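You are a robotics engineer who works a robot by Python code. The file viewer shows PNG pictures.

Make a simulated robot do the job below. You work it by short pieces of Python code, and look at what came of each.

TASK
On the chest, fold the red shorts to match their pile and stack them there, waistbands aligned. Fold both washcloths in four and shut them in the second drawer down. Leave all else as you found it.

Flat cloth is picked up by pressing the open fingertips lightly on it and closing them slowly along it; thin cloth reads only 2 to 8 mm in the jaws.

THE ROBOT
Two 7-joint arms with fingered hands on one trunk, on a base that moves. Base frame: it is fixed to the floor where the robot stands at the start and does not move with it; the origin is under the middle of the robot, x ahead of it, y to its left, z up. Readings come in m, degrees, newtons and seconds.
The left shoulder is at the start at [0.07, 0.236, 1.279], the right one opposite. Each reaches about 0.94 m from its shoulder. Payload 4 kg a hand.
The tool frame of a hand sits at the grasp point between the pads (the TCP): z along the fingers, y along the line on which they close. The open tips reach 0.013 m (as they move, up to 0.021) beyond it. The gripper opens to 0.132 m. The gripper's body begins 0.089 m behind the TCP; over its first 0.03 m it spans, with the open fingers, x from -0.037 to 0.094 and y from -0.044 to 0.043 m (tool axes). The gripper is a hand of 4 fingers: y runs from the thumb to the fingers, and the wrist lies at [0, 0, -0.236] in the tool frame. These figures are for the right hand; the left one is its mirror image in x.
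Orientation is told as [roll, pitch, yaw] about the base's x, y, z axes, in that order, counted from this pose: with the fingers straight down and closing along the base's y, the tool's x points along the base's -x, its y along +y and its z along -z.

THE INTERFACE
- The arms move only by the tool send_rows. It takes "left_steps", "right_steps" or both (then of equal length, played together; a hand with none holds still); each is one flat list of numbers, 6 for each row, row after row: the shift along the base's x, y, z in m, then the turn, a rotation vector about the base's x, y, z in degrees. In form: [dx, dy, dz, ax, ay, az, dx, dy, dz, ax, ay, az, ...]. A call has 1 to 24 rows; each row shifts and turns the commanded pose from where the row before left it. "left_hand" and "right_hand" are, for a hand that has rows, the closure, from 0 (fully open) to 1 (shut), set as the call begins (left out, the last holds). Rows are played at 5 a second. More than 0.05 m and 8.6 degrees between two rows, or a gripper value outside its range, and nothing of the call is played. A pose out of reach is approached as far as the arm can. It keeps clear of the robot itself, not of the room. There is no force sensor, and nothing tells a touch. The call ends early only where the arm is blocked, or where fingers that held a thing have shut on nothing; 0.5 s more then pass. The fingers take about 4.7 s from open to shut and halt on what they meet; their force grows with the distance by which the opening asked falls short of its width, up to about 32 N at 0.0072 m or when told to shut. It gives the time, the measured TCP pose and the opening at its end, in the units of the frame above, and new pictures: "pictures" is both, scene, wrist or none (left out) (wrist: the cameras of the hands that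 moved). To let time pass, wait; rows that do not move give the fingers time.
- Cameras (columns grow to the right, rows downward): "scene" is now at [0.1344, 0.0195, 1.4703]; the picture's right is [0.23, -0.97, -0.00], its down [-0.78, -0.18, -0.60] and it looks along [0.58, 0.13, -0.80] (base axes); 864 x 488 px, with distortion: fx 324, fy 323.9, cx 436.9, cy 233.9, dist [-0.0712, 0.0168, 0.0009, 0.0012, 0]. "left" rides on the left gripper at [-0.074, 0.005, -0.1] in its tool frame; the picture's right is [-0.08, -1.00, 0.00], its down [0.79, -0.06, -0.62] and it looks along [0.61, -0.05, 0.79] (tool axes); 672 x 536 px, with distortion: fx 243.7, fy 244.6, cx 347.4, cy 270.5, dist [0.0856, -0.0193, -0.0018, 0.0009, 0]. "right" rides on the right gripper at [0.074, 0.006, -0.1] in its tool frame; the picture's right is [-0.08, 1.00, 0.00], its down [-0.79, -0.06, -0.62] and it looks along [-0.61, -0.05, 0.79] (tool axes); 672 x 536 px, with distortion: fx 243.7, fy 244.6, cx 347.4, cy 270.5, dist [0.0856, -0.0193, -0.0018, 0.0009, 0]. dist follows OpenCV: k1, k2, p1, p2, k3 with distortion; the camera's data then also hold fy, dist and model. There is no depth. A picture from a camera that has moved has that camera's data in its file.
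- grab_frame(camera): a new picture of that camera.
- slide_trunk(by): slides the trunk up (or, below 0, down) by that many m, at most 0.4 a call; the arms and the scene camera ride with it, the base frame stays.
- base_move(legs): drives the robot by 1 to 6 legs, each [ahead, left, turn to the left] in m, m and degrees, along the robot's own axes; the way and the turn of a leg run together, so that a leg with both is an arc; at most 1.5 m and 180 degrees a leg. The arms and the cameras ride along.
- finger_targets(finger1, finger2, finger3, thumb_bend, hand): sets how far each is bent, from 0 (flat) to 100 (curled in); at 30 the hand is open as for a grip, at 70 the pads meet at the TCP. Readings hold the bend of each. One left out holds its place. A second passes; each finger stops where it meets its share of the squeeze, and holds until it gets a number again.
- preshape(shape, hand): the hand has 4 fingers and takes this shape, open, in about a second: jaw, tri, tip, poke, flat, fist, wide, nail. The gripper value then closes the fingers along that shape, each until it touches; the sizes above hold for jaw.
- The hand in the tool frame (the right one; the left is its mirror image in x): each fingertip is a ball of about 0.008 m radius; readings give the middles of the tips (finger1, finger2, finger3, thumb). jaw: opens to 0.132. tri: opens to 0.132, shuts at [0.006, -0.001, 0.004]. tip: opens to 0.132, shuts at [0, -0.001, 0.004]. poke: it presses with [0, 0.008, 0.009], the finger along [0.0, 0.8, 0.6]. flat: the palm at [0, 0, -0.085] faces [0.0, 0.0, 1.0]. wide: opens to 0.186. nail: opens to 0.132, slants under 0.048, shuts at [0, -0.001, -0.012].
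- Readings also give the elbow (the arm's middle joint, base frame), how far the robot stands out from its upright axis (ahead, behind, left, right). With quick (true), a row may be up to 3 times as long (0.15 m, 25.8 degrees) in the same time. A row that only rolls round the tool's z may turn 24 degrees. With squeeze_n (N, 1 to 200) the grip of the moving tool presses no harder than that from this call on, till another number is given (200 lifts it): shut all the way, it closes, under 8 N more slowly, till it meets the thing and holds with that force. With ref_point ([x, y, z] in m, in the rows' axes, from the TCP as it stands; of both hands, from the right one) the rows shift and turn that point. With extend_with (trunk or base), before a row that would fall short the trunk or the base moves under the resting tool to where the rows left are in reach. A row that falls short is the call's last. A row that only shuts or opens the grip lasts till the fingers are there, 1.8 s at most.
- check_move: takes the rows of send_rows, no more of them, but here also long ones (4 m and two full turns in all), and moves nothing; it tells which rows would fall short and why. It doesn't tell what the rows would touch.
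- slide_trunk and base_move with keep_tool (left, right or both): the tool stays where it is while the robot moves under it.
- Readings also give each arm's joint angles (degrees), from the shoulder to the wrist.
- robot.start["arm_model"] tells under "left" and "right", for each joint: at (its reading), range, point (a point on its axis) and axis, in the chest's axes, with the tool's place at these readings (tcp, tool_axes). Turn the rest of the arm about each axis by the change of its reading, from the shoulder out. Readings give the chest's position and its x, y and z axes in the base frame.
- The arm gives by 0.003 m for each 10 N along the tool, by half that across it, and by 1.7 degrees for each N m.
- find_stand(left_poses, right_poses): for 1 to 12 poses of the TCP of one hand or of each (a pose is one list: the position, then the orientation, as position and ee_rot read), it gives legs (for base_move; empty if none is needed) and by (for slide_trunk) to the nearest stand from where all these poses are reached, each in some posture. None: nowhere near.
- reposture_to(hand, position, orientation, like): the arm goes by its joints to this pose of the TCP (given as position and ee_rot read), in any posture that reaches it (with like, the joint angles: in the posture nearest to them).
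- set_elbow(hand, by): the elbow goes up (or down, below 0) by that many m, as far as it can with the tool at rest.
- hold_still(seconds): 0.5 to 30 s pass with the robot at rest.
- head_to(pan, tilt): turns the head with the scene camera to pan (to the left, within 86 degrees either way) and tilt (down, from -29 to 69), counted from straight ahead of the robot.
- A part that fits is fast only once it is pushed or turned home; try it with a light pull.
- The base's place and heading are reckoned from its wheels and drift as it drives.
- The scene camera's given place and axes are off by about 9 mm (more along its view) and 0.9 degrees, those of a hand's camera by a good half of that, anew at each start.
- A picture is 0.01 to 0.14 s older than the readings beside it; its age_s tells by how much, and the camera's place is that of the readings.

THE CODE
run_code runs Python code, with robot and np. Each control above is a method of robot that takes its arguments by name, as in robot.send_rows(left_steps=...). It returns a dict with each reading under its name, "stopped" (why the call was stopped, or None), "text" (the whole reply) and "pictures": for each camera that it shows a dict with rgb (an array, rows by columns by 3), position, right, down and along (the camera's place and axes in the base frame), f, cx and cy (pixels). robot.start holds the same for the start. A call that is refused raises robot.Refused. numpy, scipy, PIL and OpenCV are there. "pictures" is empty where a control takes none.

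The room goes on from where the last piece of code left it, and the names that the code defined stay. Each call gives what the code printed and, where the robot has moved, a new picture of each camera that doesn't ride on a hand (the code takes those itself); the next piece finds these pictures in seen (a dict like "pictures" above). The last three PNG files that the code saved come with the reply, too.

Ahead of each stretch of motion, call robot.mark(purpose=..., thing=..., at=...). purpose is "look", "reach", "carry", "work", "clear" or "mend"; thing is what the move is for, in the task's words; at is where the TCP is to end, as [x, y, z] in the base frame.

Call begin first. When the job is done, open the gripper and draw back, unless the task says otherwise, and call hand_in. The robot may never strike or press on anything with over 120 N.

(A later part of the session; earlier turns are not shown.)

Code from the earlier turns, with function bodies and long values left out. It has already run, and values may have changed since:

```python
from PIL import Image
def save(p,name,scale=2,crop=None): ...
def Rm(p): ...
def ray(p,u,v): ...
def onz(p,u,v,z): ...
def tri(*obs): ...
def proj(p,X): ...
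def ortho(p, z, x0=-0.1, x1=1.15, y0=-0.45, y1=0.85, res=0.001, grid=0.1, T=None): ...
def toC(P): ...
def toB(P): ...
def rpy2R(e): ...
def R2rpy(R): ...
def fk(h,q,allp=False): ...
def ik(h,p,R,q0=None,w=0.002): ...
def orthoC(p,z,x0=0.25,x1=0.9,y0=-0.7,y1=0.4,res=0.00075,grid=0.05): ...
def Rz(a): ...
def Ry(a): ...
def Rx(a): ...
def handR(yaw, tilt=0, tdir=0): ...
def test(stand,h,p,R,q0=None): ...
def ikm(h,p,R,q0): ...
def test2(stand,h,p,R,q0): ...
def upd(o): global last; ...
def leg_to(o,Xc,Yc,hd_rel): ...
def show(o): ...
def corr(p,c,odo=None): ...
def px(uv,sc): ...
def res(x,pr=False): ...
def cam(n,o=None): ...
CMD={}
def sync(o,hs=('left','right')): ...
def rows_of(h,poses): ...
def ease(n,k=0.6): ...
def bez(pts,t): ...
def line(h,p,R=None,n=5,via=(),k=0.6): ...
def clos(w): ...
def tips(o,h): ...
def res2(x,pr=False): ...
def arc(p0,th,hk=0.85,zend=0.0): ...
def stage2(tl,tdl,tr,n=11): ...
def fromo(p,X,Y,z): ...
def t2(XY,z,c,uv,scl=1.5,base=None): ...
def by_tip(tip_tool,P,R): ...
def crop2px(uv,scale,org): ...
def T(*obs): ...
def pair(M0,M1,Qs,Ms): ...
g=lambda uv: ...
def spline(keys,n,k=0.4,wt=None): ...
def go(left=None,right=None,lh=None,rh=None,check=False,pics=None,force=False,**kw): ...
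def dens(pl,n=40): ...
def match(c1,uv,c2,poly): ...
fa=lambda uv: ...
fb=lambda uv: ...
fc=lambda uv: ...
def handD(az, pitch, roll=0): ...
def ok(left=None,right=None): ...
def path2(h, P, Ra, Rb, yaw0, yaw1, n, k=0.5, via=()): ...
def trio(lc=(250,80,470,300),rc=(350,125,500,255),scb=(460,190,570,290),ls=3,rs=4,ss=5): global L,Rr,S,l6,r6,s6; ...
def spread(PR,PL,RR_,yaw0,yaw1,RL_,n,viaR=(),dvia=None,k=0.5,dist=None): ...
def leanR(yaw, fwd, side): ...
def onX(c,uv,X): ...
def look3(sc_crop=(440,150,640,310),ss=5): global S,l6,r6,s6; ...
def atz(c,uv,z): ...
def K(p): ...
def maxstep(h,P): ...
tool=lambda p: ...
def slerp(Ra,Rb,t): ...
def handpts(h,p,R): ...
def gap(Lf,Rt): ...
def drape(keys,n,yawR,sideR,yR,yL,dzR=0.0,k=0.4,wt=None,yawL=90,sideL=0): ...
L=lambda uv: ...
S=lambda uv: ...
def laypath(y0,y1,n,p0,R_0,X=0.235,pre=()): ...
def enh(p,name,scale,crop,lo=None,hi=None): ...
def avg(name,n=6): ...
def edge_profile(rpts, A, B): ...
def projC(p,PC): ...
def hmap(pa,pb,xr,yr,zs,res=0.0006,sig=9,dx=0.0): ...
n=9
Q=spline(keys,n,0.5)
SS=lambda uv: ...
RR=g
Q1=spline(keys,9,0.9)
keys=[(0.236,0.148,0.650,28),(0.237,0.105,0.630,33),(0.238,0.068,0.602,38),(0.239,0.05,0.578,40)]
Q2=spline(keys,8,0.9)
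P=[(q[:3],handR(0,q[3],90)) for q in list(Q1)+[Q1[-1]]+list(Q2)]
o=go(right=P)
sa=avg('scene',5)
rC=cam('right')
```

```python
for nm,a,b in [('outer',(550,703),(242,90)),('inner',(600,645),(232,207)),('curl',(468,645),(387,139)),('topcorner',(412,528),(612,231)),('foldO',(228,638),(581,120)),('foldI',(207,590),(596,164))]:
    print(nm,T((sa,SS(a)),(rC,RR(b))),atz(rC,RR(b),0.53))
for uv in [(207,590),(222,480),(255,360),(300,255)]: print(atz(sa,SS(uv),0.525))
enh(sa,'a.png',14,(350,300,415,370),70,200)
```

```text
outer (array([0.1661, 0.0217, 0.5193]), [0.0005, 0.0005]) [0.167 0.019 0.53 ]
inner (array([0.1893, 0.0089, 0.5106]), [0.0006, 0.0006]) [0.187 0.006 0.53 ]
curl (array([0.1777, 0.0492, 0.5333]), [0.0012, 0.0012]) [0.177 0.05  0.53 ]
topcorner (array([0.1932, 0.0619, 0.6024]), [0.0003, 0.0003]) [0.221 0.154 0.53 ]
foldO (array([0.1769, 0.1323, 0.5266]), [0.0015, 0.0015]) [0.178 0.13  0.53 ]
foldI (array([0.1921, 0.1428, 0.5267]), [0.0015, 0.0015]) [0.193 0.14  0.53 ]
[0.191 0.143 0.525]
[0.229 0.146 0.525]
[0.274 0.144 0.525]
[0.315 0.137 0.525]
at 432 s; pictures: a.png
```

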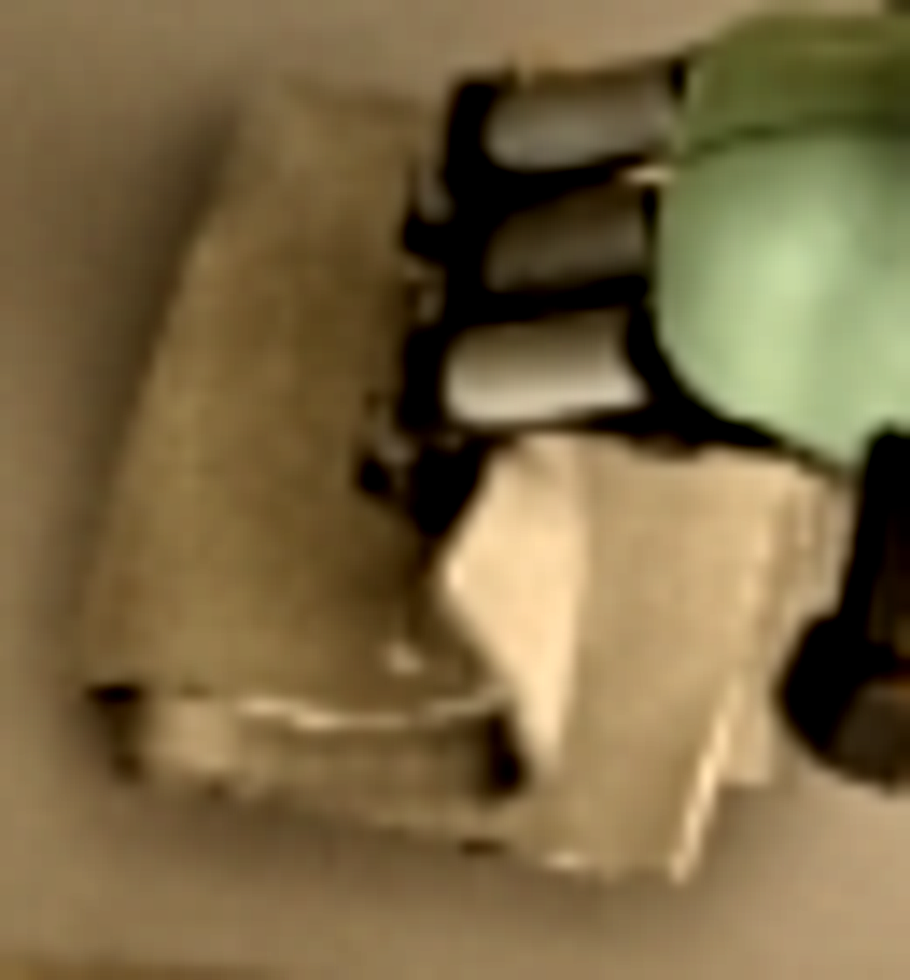

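```python
keys=[(0.239,0.05,0.578,40,0),(0.238,0.075,0.628,37,-2),(0.238,0.12,0.648,33,-5),(0.239,0.166,0.630,32,-8)]
Q1=spline(keys,8,0.9)
keys=[(0.239,0.166,0.630,32,-8),(0.24,0.148,0.607,35,-8),(0.24,0.11,0.587,38,-7),(0.24,0.075,0.572,40,-6),(0.24,0.05,0.558,41,-6)]
Q2=spline(keys,9,0.9)
P=[(q[:3],Rz(q[4])@handR(0,q[3],90)) for q in list(Q1)+list(Q2)]
print(maxstep('right',P),ok(right=P))
o=go(right=P);show(o)
sa=avg('scene',5);enh(sa,'s6.png',8,(330,275,455,390),50,215)
rC=cam('right');enh(rC,'r6.png',1.5,(0,0,672,536),20,200)
```

```text
[0.029 2.826] every row is in reach
right at [0.2396 0.0493 0.5578] err mm [-0.4 -0.7 -0.2] deg [-0.3  0.4  0. ] w 0.0151 bend [63.0, 63.0, 63.0, 75.0] t 436.3
left C [0.078  0.075  0.5714] rpyC [   0.1   78.  -179.8] w 0.0237 bend [19.0, 66.0, 16.0, 62.0] q [-23.8, 18.8, -61.0, 68.6, 70.8, 19.1, -50.1]
right C [0.2396 0.0493 0.5578] rpyC [40.7  0.4 -6. ] w 0.0151 bend [63.0, 63.0, 63.0, 75.0] q [54.1, 7.2, -115.6, 65.3, -12.6, 0.0, 57.5]
t 436.3 base C [-0.2053 -0.0992] -0.4 chest z 1.1973
at 436 s; pictures: scene, s6.png, r6.png
```

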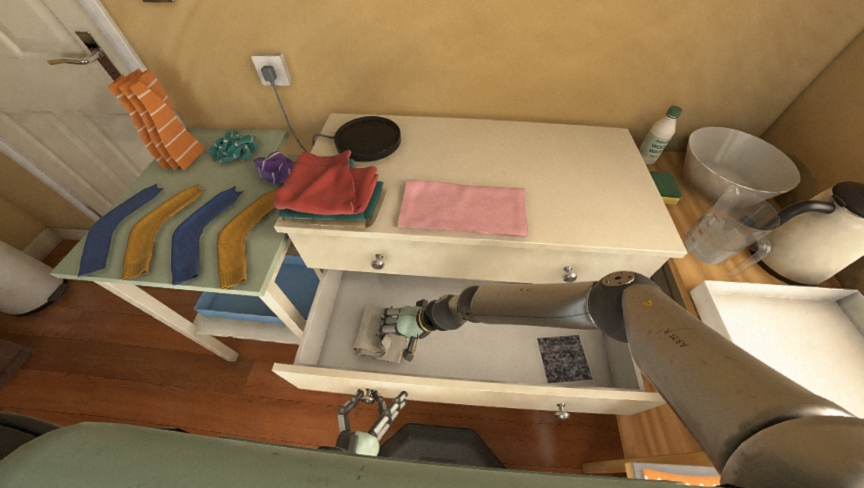

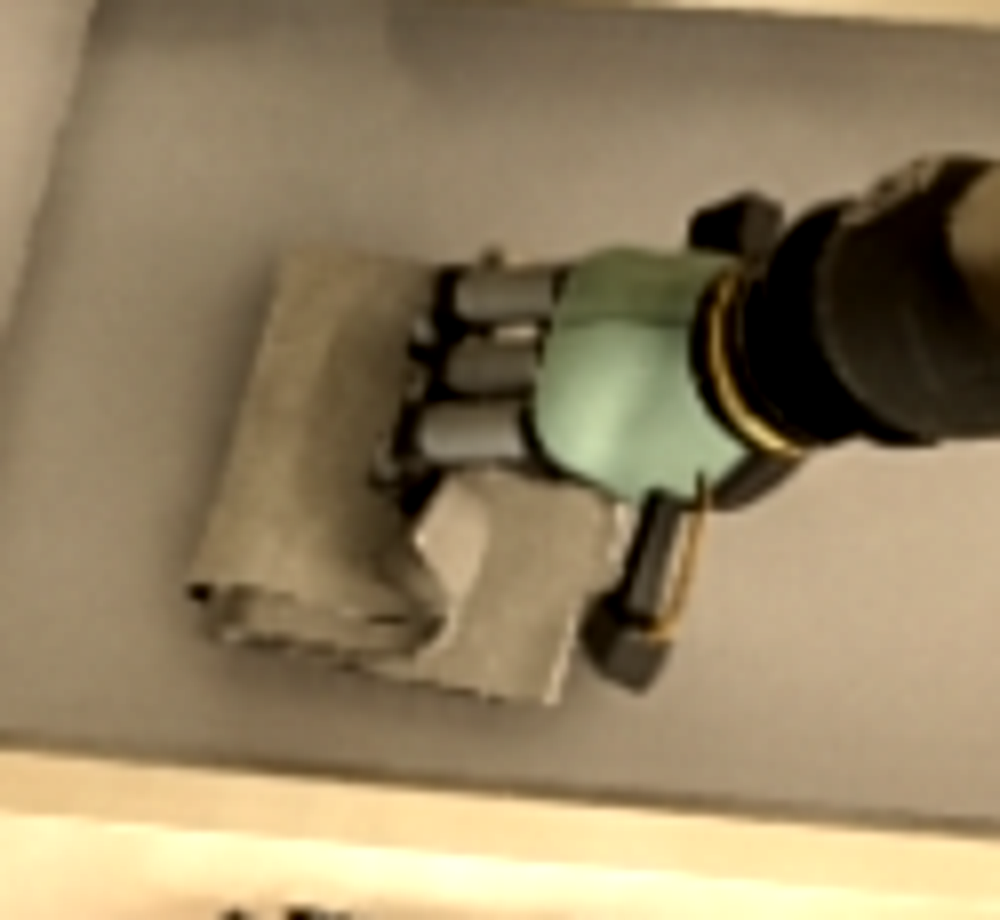

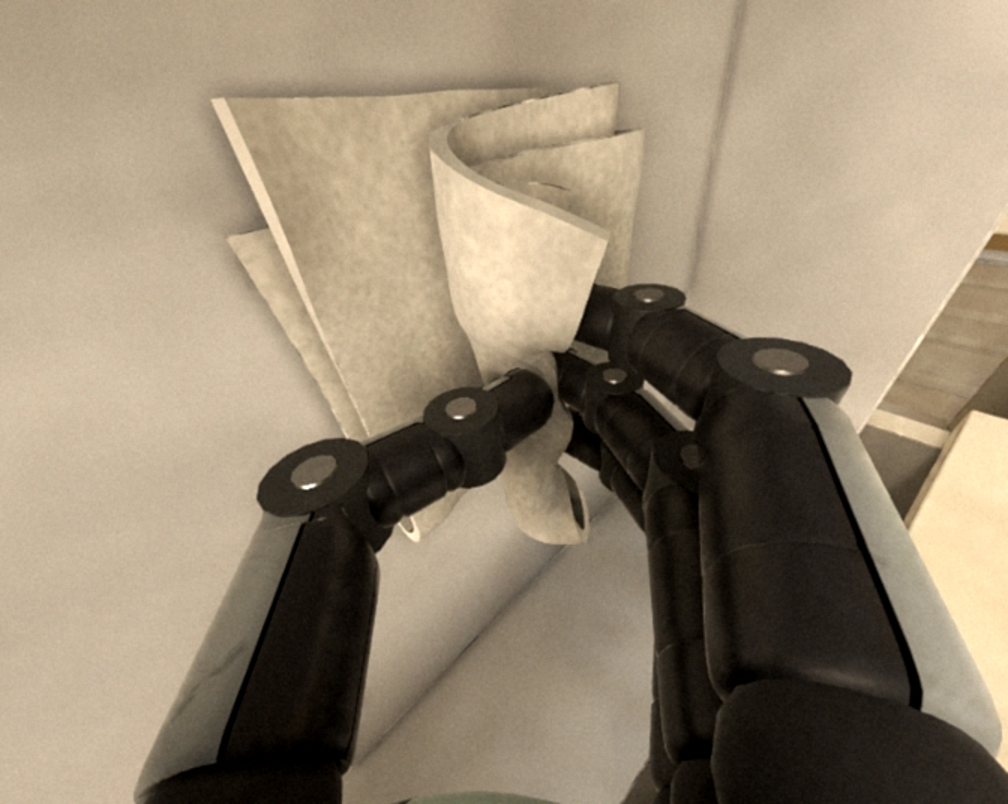

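```python
keys=[(0.24,0.05,0.558,41,-6),(0.24,0.04,0.549,39,-6),(0.24,0.033,0.543,36,-6)]
P=[(q[:3],Rz(q[4])@handR(0,q[3],90)) for q in spline(keys,4,0.6)]
o=go(right=P);print(tips(o,'right'))
robot.mark(purpose='clear',thing='white washcloth',at=list(toB(np.array([0.24,-0.06,0.60]))))
rows=[(0.033,0.5435,35),(0.032,0.5445,33),(0.030,0.546,30),(0.025,0.547,27),(0.016,0.547,24),(0.004,0.547,22),(-0.010,0.548,20),(-0.025,0.552,19),(-0.04,0.565,18),(-0.052,0.585,17),(-0.058,0.605,16),(-0.06,0.615,16)]
P=[(np.array([0.24,y,z]),Rz(-6)@handR(0,a,90)) for y,z,a in rows]
print(maxstep('right',P),ok(right=P))
o=go(right=P,rh=clos(0.034));show(o);print(tips(o,'right'))
sa=avg('scene',5);enh(sa,'s6.png',8,(330,275,455,390),50,215)
rC=avg('right',5);enh(rC,'r6.png',1.5,(0,0,672,536),20,200)
```

```text
right at [0.2399 0.0321 0.5429] err mm [-0.1 -0.9 -0.1] deg [0.1 0.1 0.1] w 0.0151 bend [63.0, 63.0, 63.0, 75.0] t 437.4
[[0.2199 0.0536 0.5507]
 [0.2425 0.0504 0.5457]
 [0.2649 0.0487 0.55  ]
 [0.2393 0.03   0.5508]]
[0.023 3.   ] every row is in reach
right at [ 0.2388 -0.0604  0.6156] err mm [-1.2 -0.4  0.6] deg [0.  0.3 0.1] w 0.0336 bend [60.0, 60.0, 60.0, 60.0] t 440.2
left C [0.078  0.075  0.5714] rpyC [   0.    78.  -179.8] w 0.0237 bend [19.0, 66.0, 16.0, 62.0] q [-23.7, 18.7, -61.0, 68.4, 70.8, 19.2, -50.0]
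right C [ 0.2388 -0.0604  0.6156] rpyC [16.   0.3 -5.9] w 0.0336 bend [60.0, 60.0, 60.0, 60.0] q [69.7, 12.3, -115.5, 84.6, -42.4, -12.9, 73.5]
t 440.2 base C [-0.2053 -0.0992] -0.4 chest z 1.1978
[[ 0.2185 -0.0331  0.6175]
 [ 0.241  -0.0349  0.6186]
 [ 0.2641 -0.0367  0.6176]
 [ 0.2363 -0.0851  0.6035]]
at 440 s; pictures: scene, s6.png, r6.png
```

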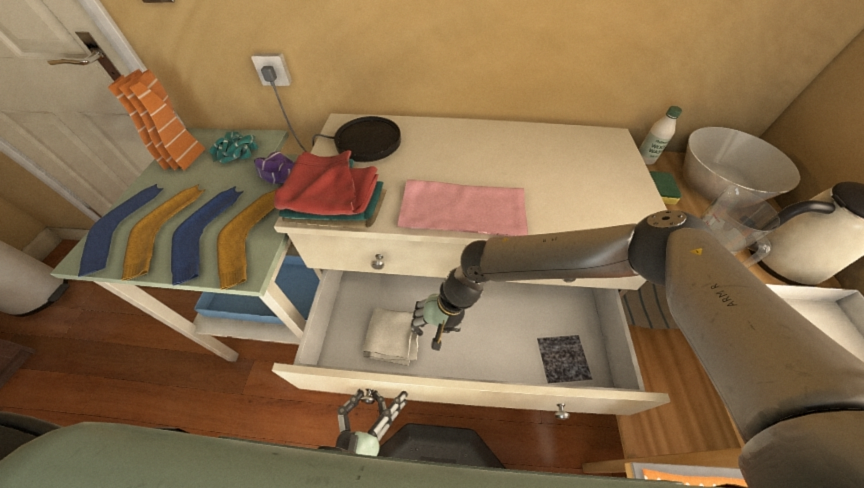

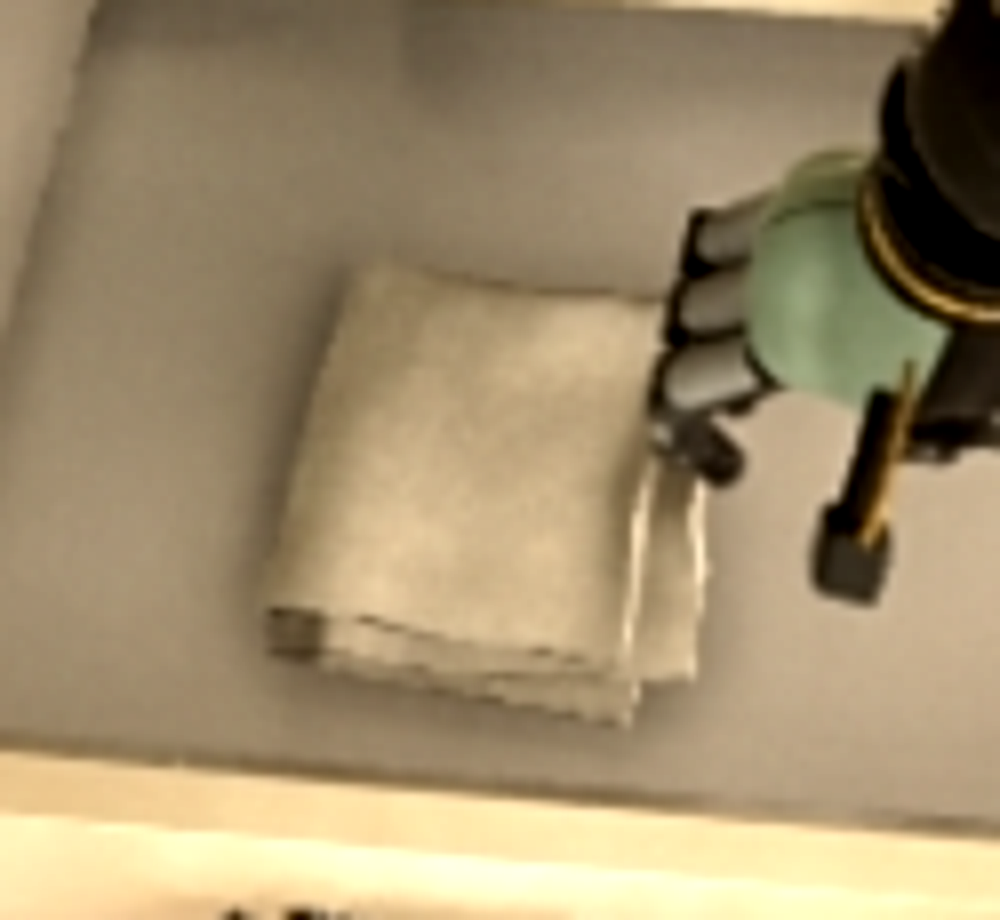

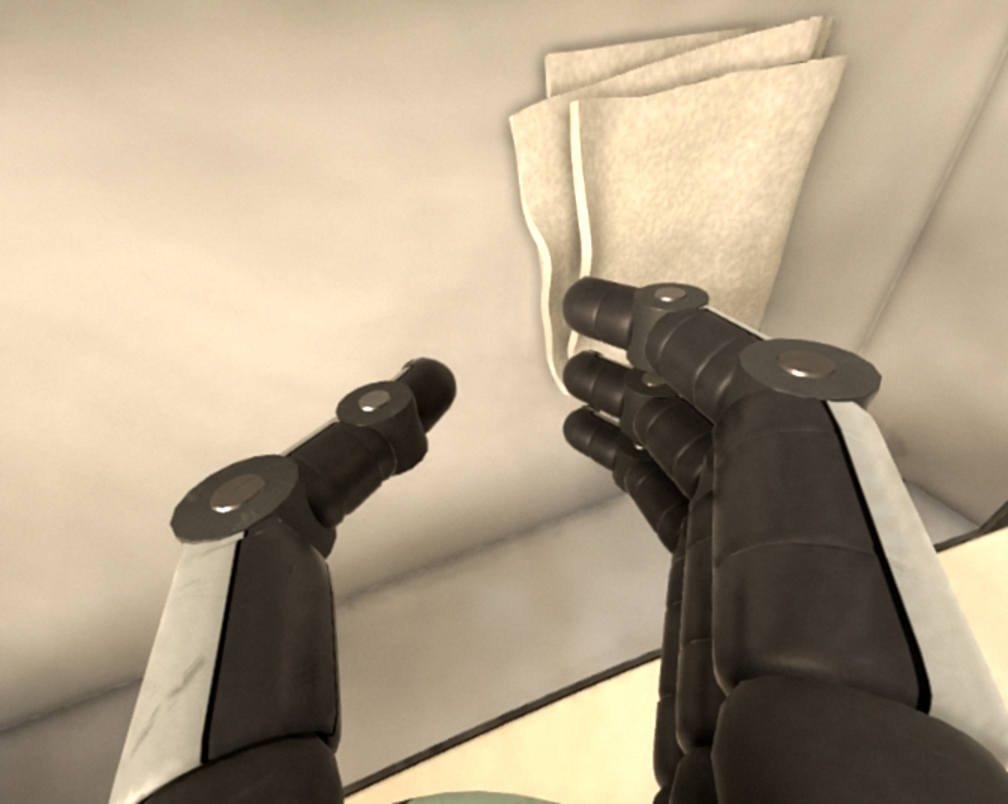

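```python
for nm,a,b in [('top',(622,665),(573,101)),('third',(694,680),(510,118)),('second',(630,728),(546,54)),('foldO',(268,608),(846,56)),('foldI',(272,655),(832,17))]:
    print(nm,T((sa,SS(a)),(rC,RR(b))))
orthoC(rC,0.524,0.13,0.36,-0.07,0.17,res=0.00028).save('a.png')
rW=rC
```

```text
top (array([ 0.1783, -0.0006,  0.5317]), [0.0008, 0.0008])
third (array([ 0.1788, -0.0237,  0.5199]), [0.0009, 0.0009])
second (array([ 0.1631, -0.0036,  0.5135]), [0.001, 0.001])
foldO (array([0.1872, 0.12  , 0.5333]), [0.0021, 0.0021])
foldI (array([0.1743, 0.1177, 0.5237]), [0.0019, 0.0019])
at 440 s; pictures: a.png
```

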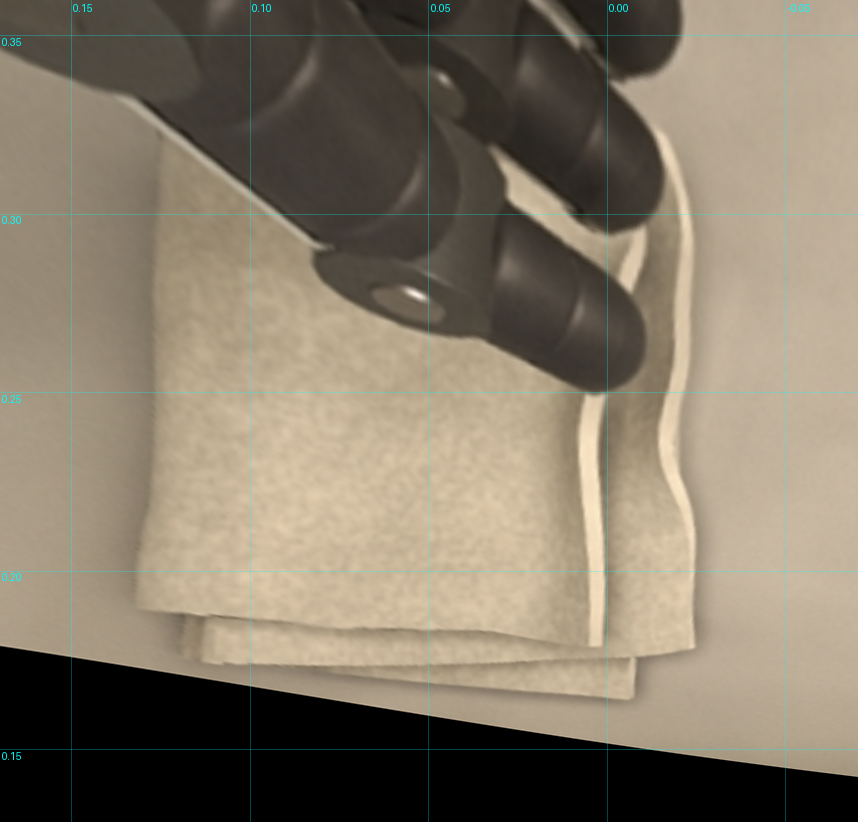

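```python
Rp=handR(0,2,60)
Pp=np.array([0.416,-0.117,0.867])
robot.mark(purpose='reach',thing='pink washcloth',at=list(toB(Pp)))
o=robot.preshape(shape='tip',hand='right');upd(o)
p0,R=CMD['right']
keys=[tuple(p0),(0.24,-0.08,0.76),(0.262,-0.102,0.895),(0.34,-0.115,0.932),(0.405,-0.117,0.915),(0.416,-0.117,0.897)]
n=18;Q=spline(keys,n,0.6)
P=[(q,slerp(R,Rp,t)) for q,t in zip(Q,ease(n,0.6))]
print(maxstep('right',P),ok(right=P))
o=go(right=P,rh=clos(0.05));show(o);print(tips(o,'right'))
rC=avg('right',4);save(rC,'r6.png',1.5)
orthoC(rC,0.862,0.32,0.54,-0.29,0.06,res=0.00035).save('a.png')
```

```text
[0.038 1.148] every row is in reach
right at [ 0.4155 -0.117   0.8973] err mm [-0.5 -0.   0.3] deg [-0.   0.2  0.1] w 0.0508 bend [0.0, 55.0, 1.0, 54.0] t 445.3
left C [0.078  0.0752 0.5714] rpyC [   0.    78.  -179.9] w 0.0237 bend [19.0, 66.0, 16.0, 62.0] q [-23.8, 18.8, -61.0, 68.5, 70.8, 19.2, -50.0]
right C [ 0.4155 -0.117   0.8973] rpyC [ 1.7 -0.8  0.1] w 0.0508 bend [0.0, 55.0, 1.0, 54.0] q [105.5, 2.1, -117.8, 66.6, -68.7, 24.8, 65.3]
t 445.3 base C [-0.2054 -0.0993] -0.4 chest z 1.1977
[[ 0.3921 -0.0145  0.9121]
 [ 0.4151 -0.0834  0.8937]
 [ 0.4377 -0.0155  0.9118]
 [ 0.415  -0.1518  0.8932]]
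at 445 s; pictures: scene, r6.png, a.png
```

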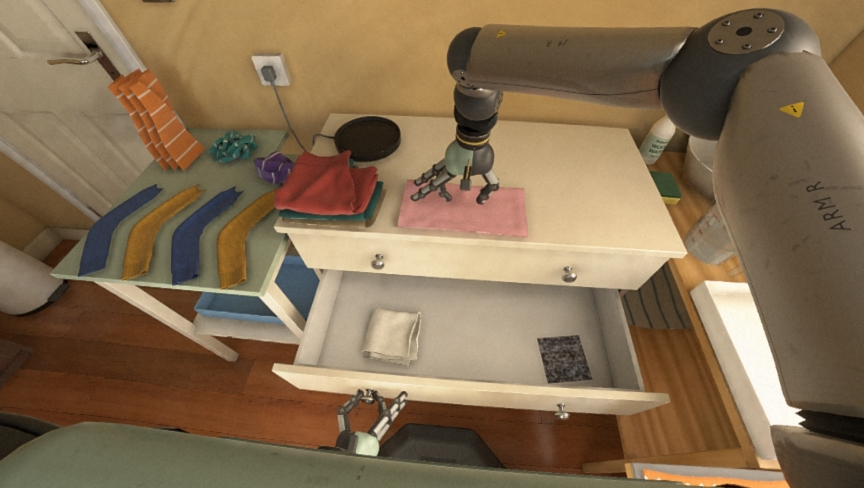

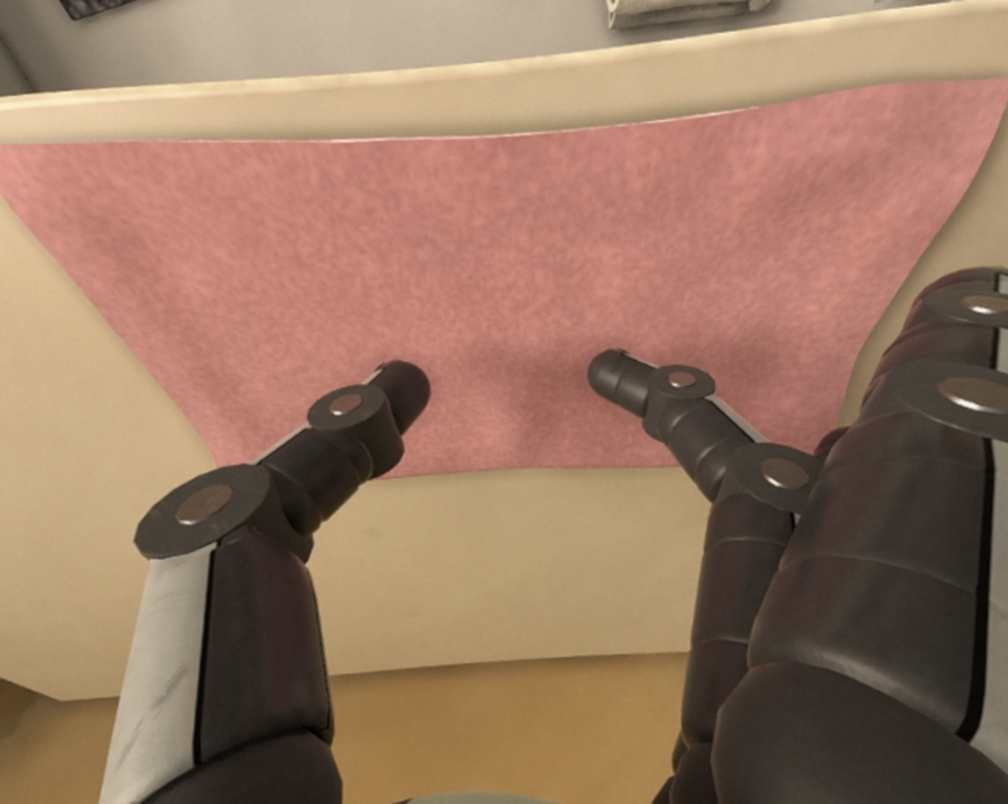

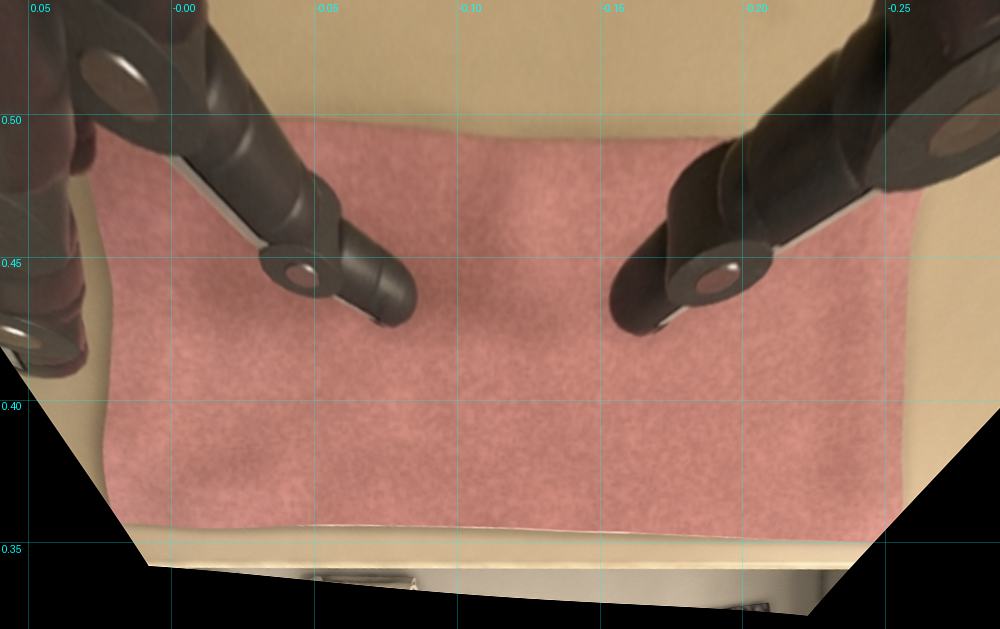

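```python
Pp=np.array([0.415,-0.1175,0.867])
o=go(right=line('right',Pp,Rp,n=4,k=0.7));print(tips(o,'right')[[1,3]])
o=go(right=[(Pp,Rp)]*11,rh=1.0);show(o);print(tips(o,'right')[[1,3]])
cam('right');rC=cam('right');save(rC,'r6.png',1.5)
```

```text
right at [ 0.4148 -0.1181  0.8693] err mm [-0.2 -0.6  2.3] deg [-0.1  0.1  0. ] w 0.051 bend [0.0, 55.0, 1.0, 54.0] t 446.3
[[ 0.4144 -0.0845  0.8656]
 [ 0.4142 -0.1529  0.8652]]
right at [ 0.4156 -0.1175  0.8693] err mm [ 0.6 -0.   2.3] deg [-0.   0.1  0. ] w 0.0086 bend [27.0, 70.0, 15.0, 67.0] t 451.2
left C [0.0779 0.0752 0.5714] rpyC [   0.1   78.  -179.8] w 0.0237 bend [19.0, 66.0, 16.0, 62.0] q [-23.8, 18.8, -61.0, 68.5, 70.8, 19.2, -50.0]
right C [ 0.4156 -0.1175  0.8693] rpyC [ 1.7 -0.9  0. ] w 0.0086 bend [27.0, 70.0, 15.0, 67.0] q [102.6, 2.0, -118.3, 66.0, -67.0, 22.4, 65.4]
t 451.2 base C [-0.2054 -0.0993] -0.4 chest z 1.1977
[[ 0.4151 -0.1074  0.8656]
 [ 0.4159 -0.1295  0.8671]]
at 451 s; pictures: scene, r6.png
```

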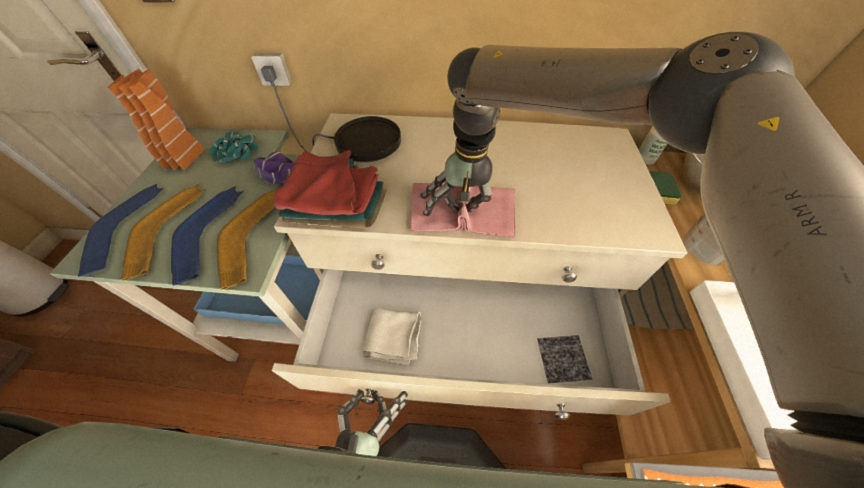

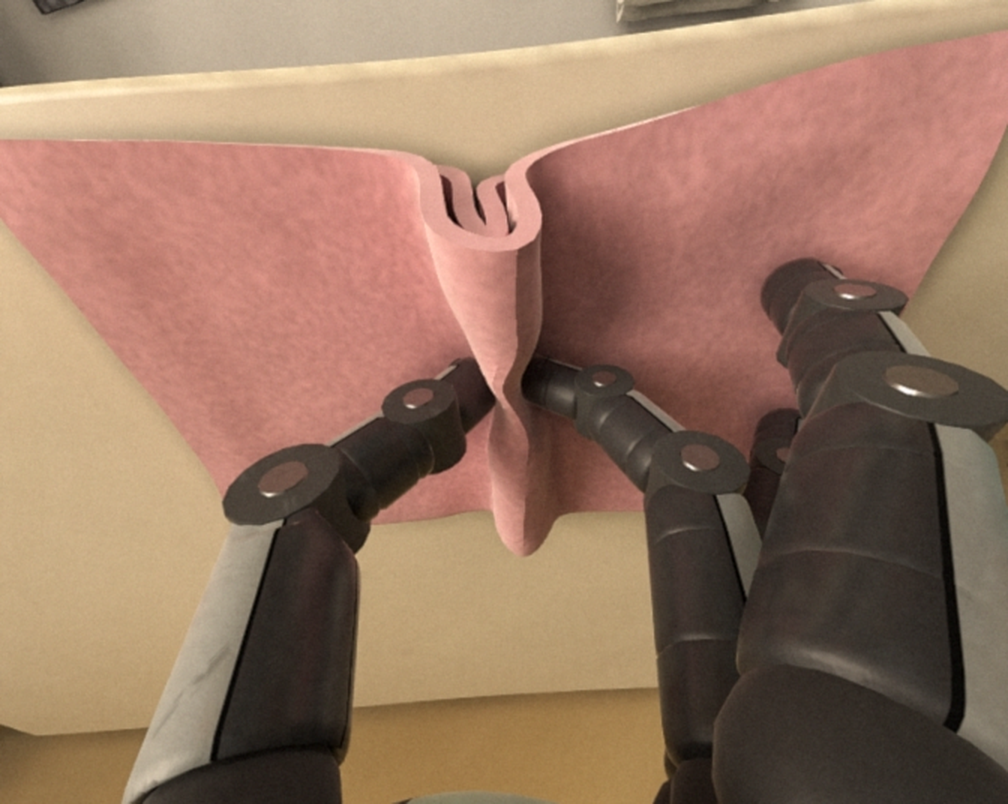

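```python
p0,R=CMD['right']
keys=[tuple(p0),(0.413,-0.1175,0.95),(0.385,-0.1175,1.022),(0.31,-0.1175,1.038),(0.245,-0.116,1.012),(0.228,-0.113,0.92),(0.226,-0.105,0.76)]
n=23;Q=spline(keys,n,0.5);Rb=handR(0,2,90)
P=[(q,slerp(R,Rb,t)) for q,t in zip(Q,ease(n,0.5))]
print(maxstep('right',P),ok(right=P))
robot.mark(purpose='carry',thing='pink washcloth',at=list(toB(np.array([0.228,-0.30,0.54]))))
o=go(right=P);show(o);print(tips(o,'right')[[1,3]])
ps=[cam('scene') for _ in range(4)]
sheet=Image.new('RGB',(1000,1000))
for i,p in enumerate(ps):
    enh(p,'t.png',6.25,(412,292,492,372),40,200);sheet.paste(Image.open('t.png'),((i%2)*500,(i//2)*500))
sheet.save('a.png')
rC=cam('right');save(rC,'r6.png',1.5)
```

```text
[0.034 0.058] every row is in reach
right at [ 0.225  -0.1049  0.7601] err mm [-1.   0.1  0.1] deg [-0.3  0.3  0. ] w 0.0086 bend [27.0, 70.0, 15.0, 67.0] t 456.3
left C [0.0779 0.0752 0.5713] rpyC [   0.1   78.  -179.9] w 0.0237 bend [19.0, 66.0, 16.0, 62.0] q [-23.7, 18.8, -61.0, 68.4, 70.8, 19.2, -50.0]
right C [ 0.225  -0.1049  0.7601] rpyC [1.7 0.3 0. ] w 0.0086 bend [27.0, 70.0, 15.0, 67.0] q [96.3, 7.6, -121.1, 103.7, -57.4, -0.7, 93.8]
t 456.3 base C [-0.2053 -0.0992] -0.4 chest z 1.1978
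[[ 0.2244 -0.0948  0.7564]
 [ 0.2253 -0.1169  0.7579]]
at 457 s; pictures: scene, t.png, a.png, r6.png
```

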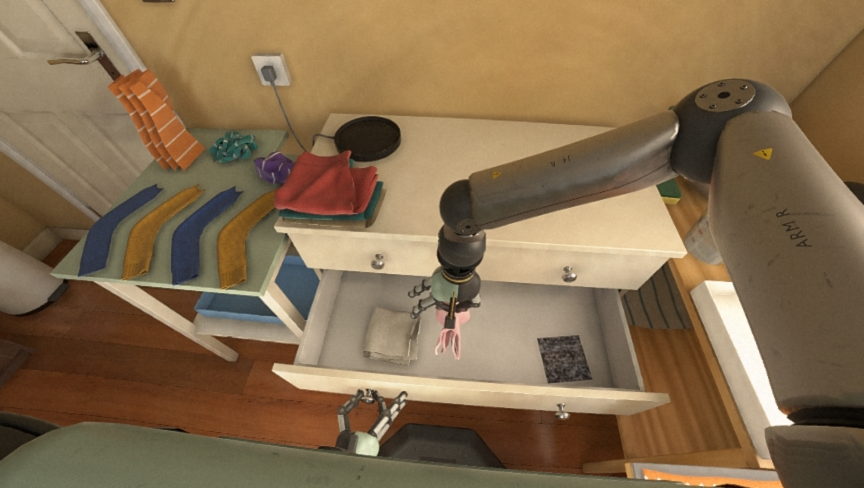

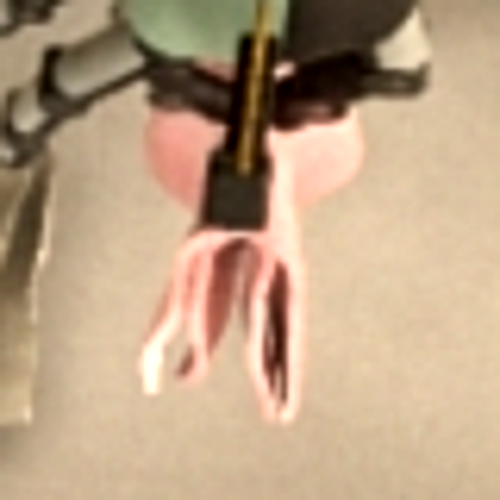

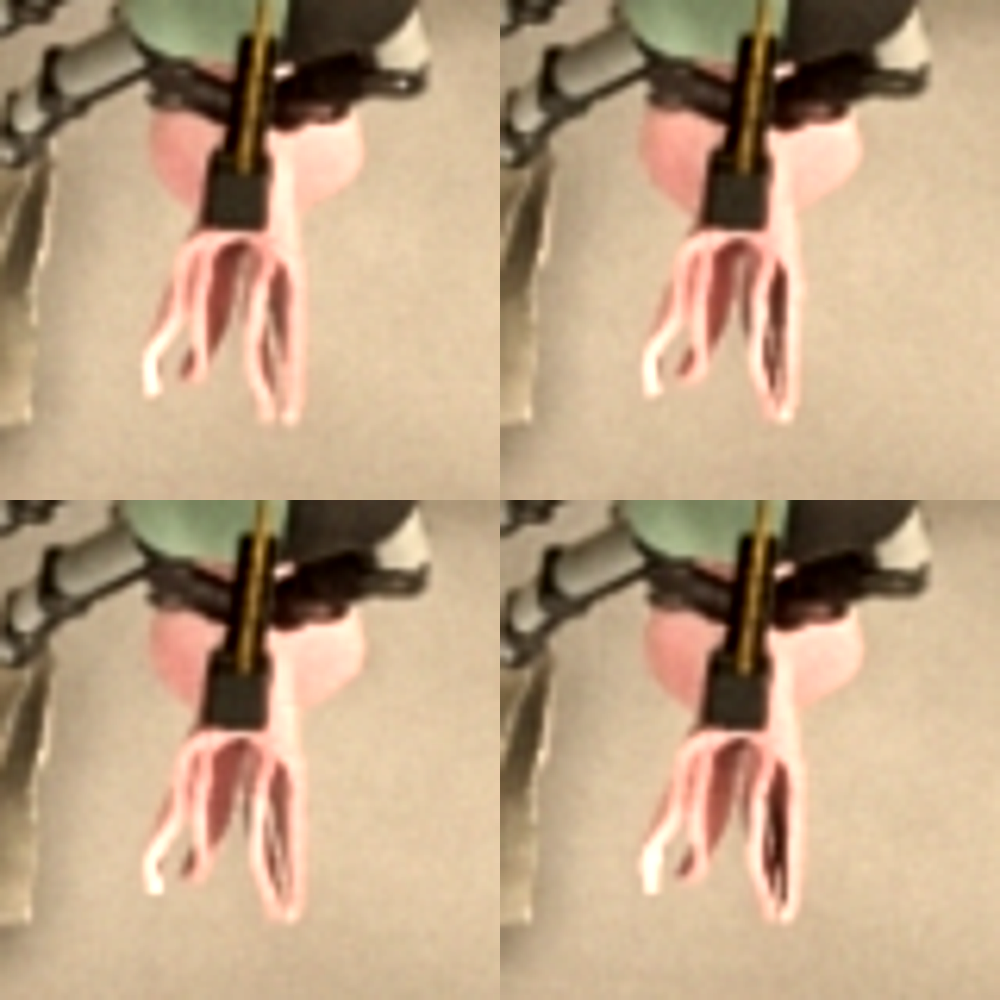

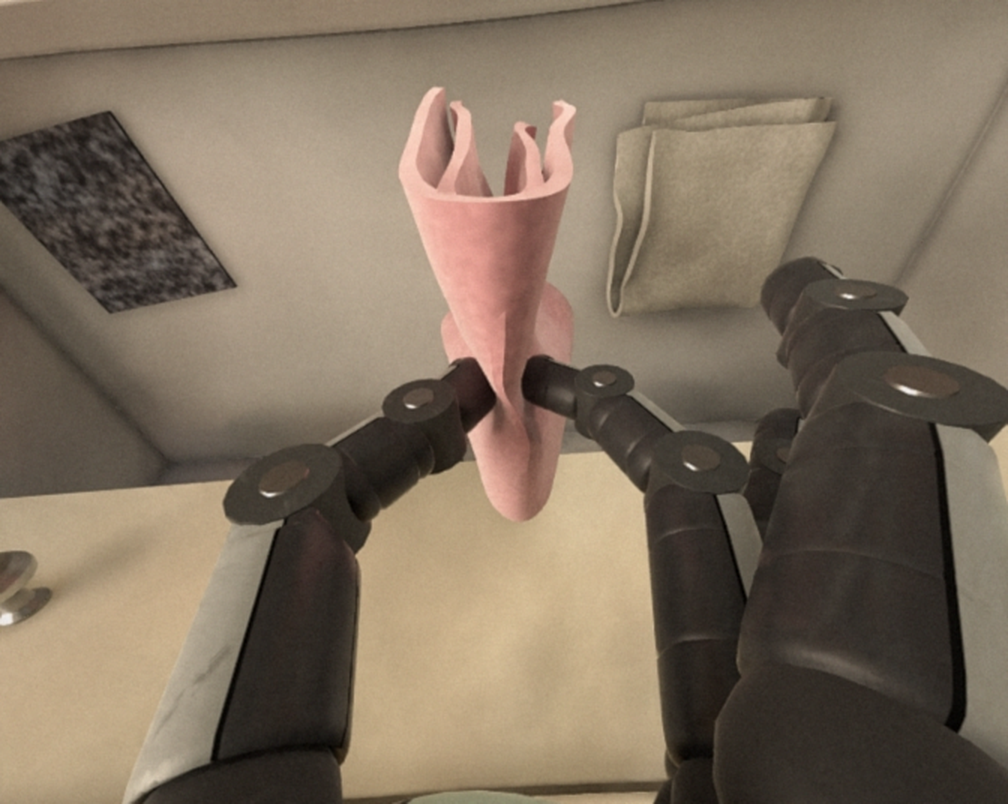

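```python
SS=lambda uv:crop2px(uv,6.25,(412,292))
for nm,a,b in [('oR',(290,420),(440,90)),('iR',(270,420),(458,105)),('iL',(185,378),(530,125)),('oL',(153,392),(560,104)),('apex',(228,232),(490,200)),('bulgeL',(150,140),(570,305)),('bulgeR',(360,140),(444,320))]:
    print(nm,T((ps[3],SS(a)),(rC,g(b))))
orthoC(rC,0.526,0.13,0.36,-0.07,0.17,res=0.00028).save('a.png')
```

```text
oR (array([ 0.1516, -0.1281,  0.6456]), [0.0016, 0.0016])
iR (array([ 0.1561, -0.1222,  0.6294]), [0.0007, 0.0007])
iL (array([ 0.165 , -0.0898,  0.6434]), [0.0005, 0.0005])
oL (array([ 0.1589, -0.0774,  0.6445]), [0.0016, 0.0016])
apex (array([ 0.1722, -0.1029,  0.7734]), [0.001, 0.001])
bulgeL (array([ 0.2515, -0.0702,  0.6488]), [0.004, 0.004])
bulgeR (array([ 0.2685, -0.1537,  0.6204]), [0.0062, 0.0062])
at 457 s; pictures: a.png
```

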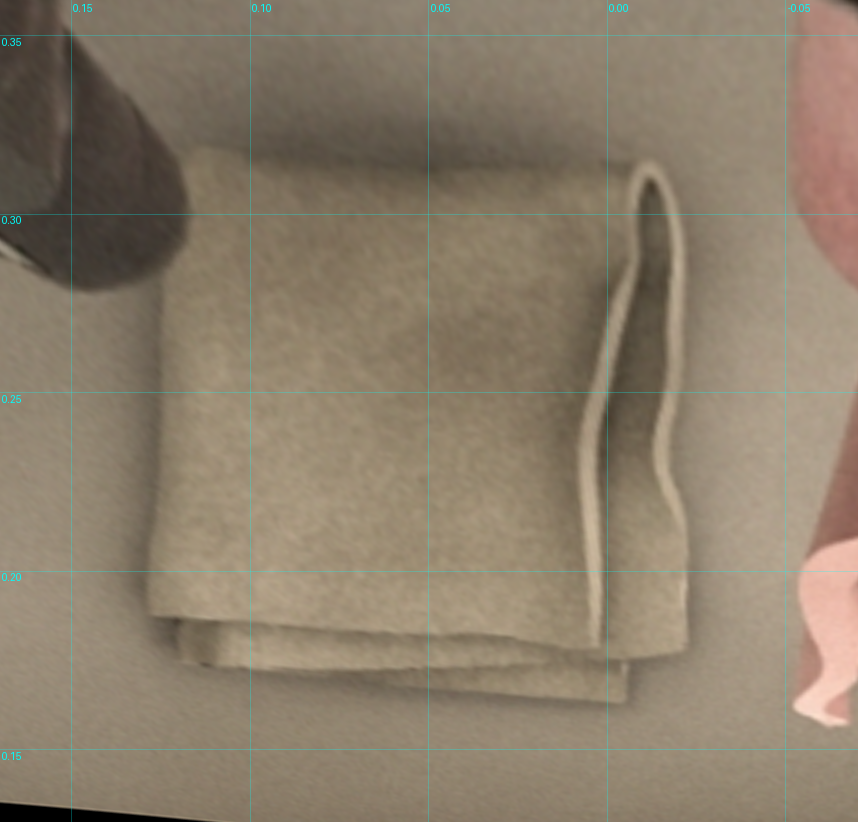

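```python
keys=[(0.226,-0.105,0.76,2,0),(0.229,-0.08,0.71,3,4),(0.231,-0.074,0.668,4,6),(0.233,-0.097,0.646,5,6),(0.234,-0.147,0.632,10,5),(0.235,-0.205,0.617,20,3)]
n=16
Q=spline(keys,n,0.4)
P=[(q[:3],leanR(0,q[4],q[3])) for q in Q]
print(maxstep('right',P),ok(right=P),P[8][1][:,2])
robot.mark(purpose='work',thing='pink washcloth',at=list(toB(np.array([0.235,-0.308,0.539]))))
o=go(right=P);show(o)
sa=avg('scene',4);enh(sa,'s6.png',11,(435,300,525,385),50,200)
rC=cam('right');save(rC,'r6.png',1.5)
```

```text
[0.02  2.359] every row is in reach [ 0.1032  0.0965 -0.99  ]
right at [ 0.2342 -0.2061  0.6175] err mm [-0.8 -1.1  0.5] deg [-0.  -0.1 -0.2] w 0.0084 bend [27.0, 69.0, 15.0, 67.0] t 461.0
left C [0.0779 0.0752 0.5713] rpyC [ -0.2  78.  179.8] w 0.0237 bend [19.0, 66.0, 16.0, 62.0] q [-23.8, 18.9, -61.1, 68.7, 70.8, 19.1, -50.1]
right C [ 0.2342 -0.2061  0.6175] rpyC [20.  -3.1 -0.2] w 0.0084 bend [27.0, 69.0, 15.0, 67.0] q [72.4, 35.8, -121.6, 97.6, -30.7, -10.5, 53.2]
t 461.0 base C [-0.2054 -0.0993] -0.4 chest z 1.197
at 461 s; pictures: scene, s6.png, r6.png
```

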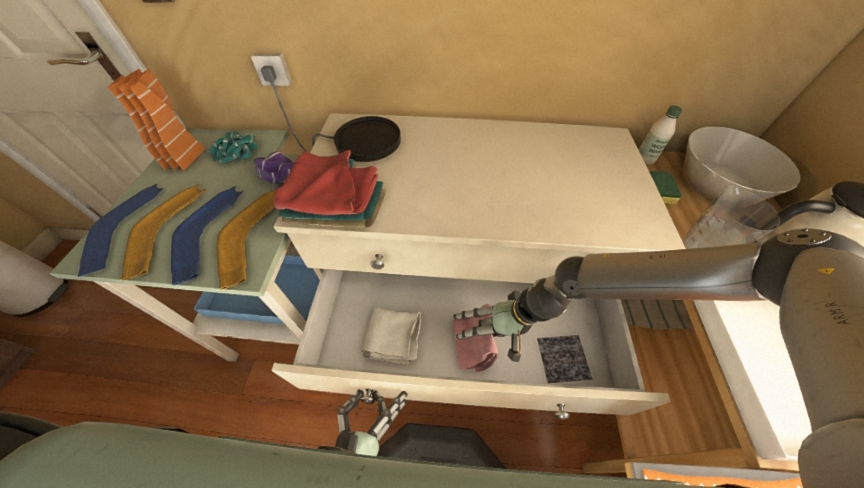

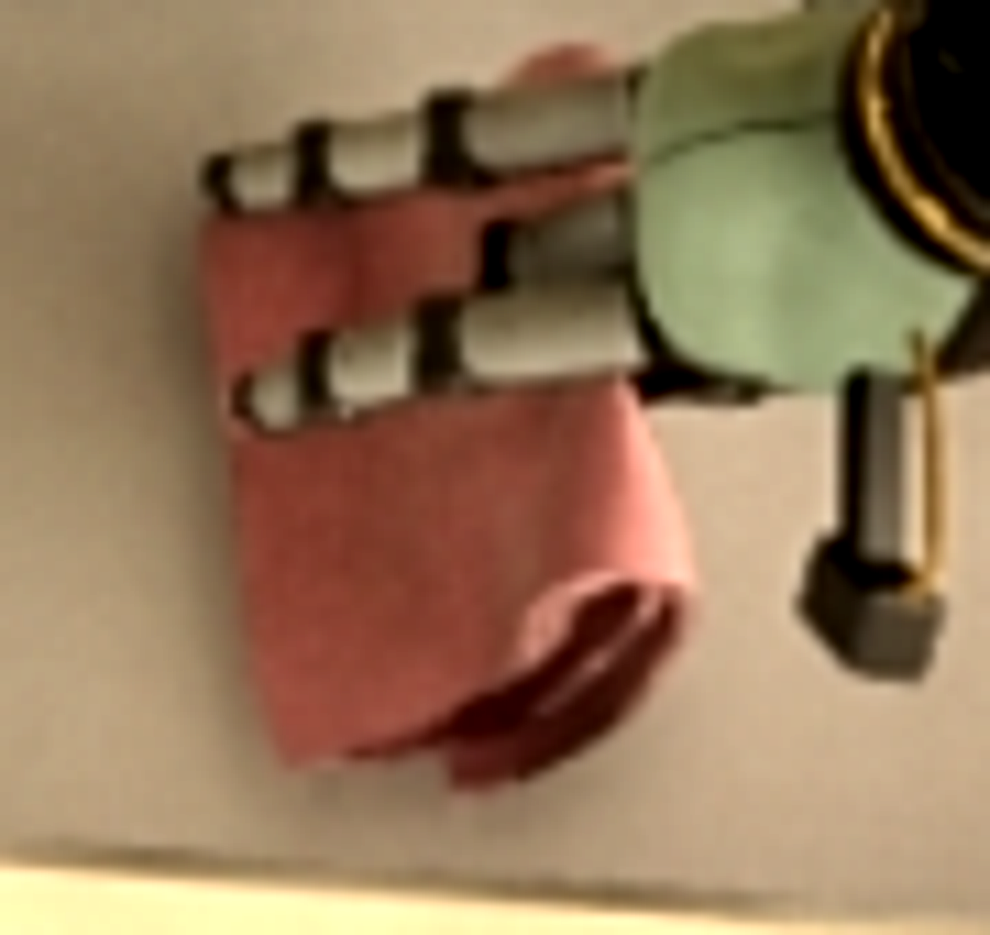

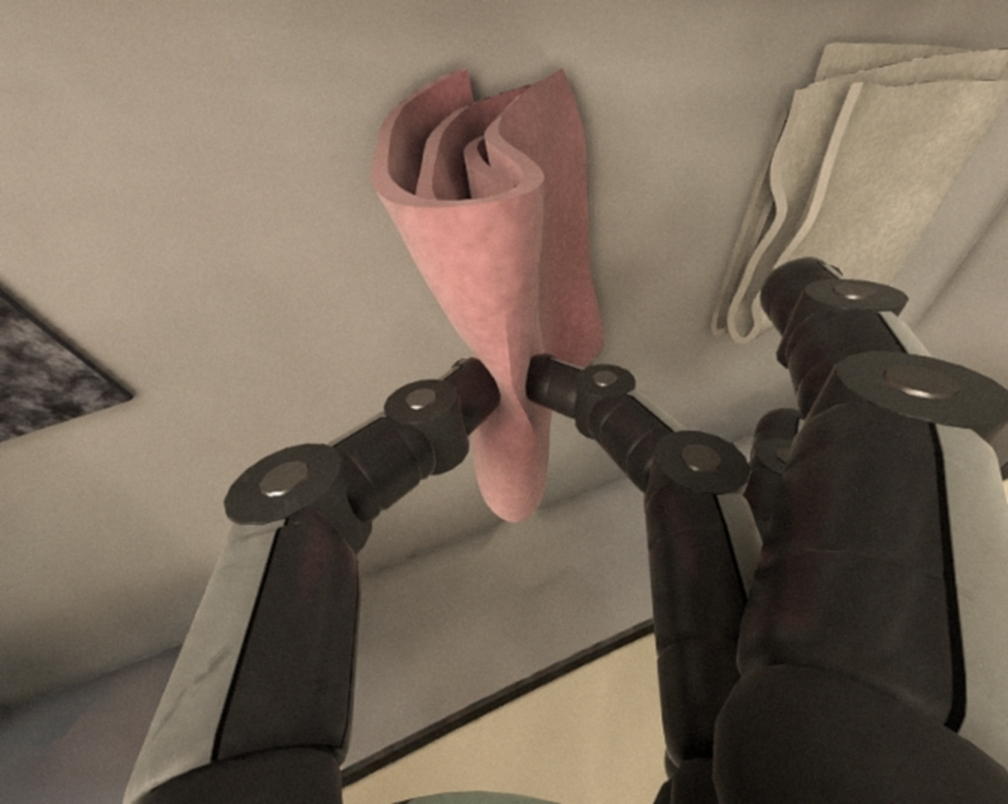

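```python
keys=[(0.235,-0.205,0.617,20,3),(0.235,-0.252,0.596,31,1.5),(0.235,-0.29,0.564,39,0),(0.235,-0.31,0.540,41,0)]
n=10
Q=spline(keys,n,0.4)
P=[(q[:3],leanR(0,q[4],q[3])) for q in Q]
print(maxstep('right',P),ok(right=P))
o=go(right=P);show(o);print(tips(o,'right'))
sa=avg('scene',4);enh(sa,'s6.png',11,(460,302,550,387),50,200)
rC=cam('right');save(rC,'r6.png',1.5)
```

```text
[0.016 3.071] every row is in reach
right at [ 0.2342 -0.3116  0.5406] err mm [-0.8 -1.6  0.6] deg [-0.2  0.   0. ] w 0.0078 bend [27.0, 68.0, 15.0, 68.0] t 463.7
left C [0.0778 0.0751 0.5714] rpyC [ -0.3  78.  179.7] w 0.0237 bend [19.0, 66.0, 16.0, 62.0] q [-23.8, 18.9, -61.1, 68.7, 70.8, 19.1, -50.1]
right C [ 0.2342 -0.3116  0.5406] rpyC [40.8  0.   0. ] w 0.0078 bend [27.0, 68.0, 15.0, 68.0] q [56.3, 43.2, -120.3, 69.0, -10.6, 28.9, 33.6]
t 463.7 base C [-0.2054 -0.0993] -0.4 chest z 1.1969
[[ 0.212  -0.2508  0.5885]
 [ 0.2345 -0.3004  0.5445]
 [ 0.2576 -0.2442  0.5992]
 [ 0.2339 -0.3191  0.5339]]
at 464 s; pictures: scene, s6.png, r6.png
```

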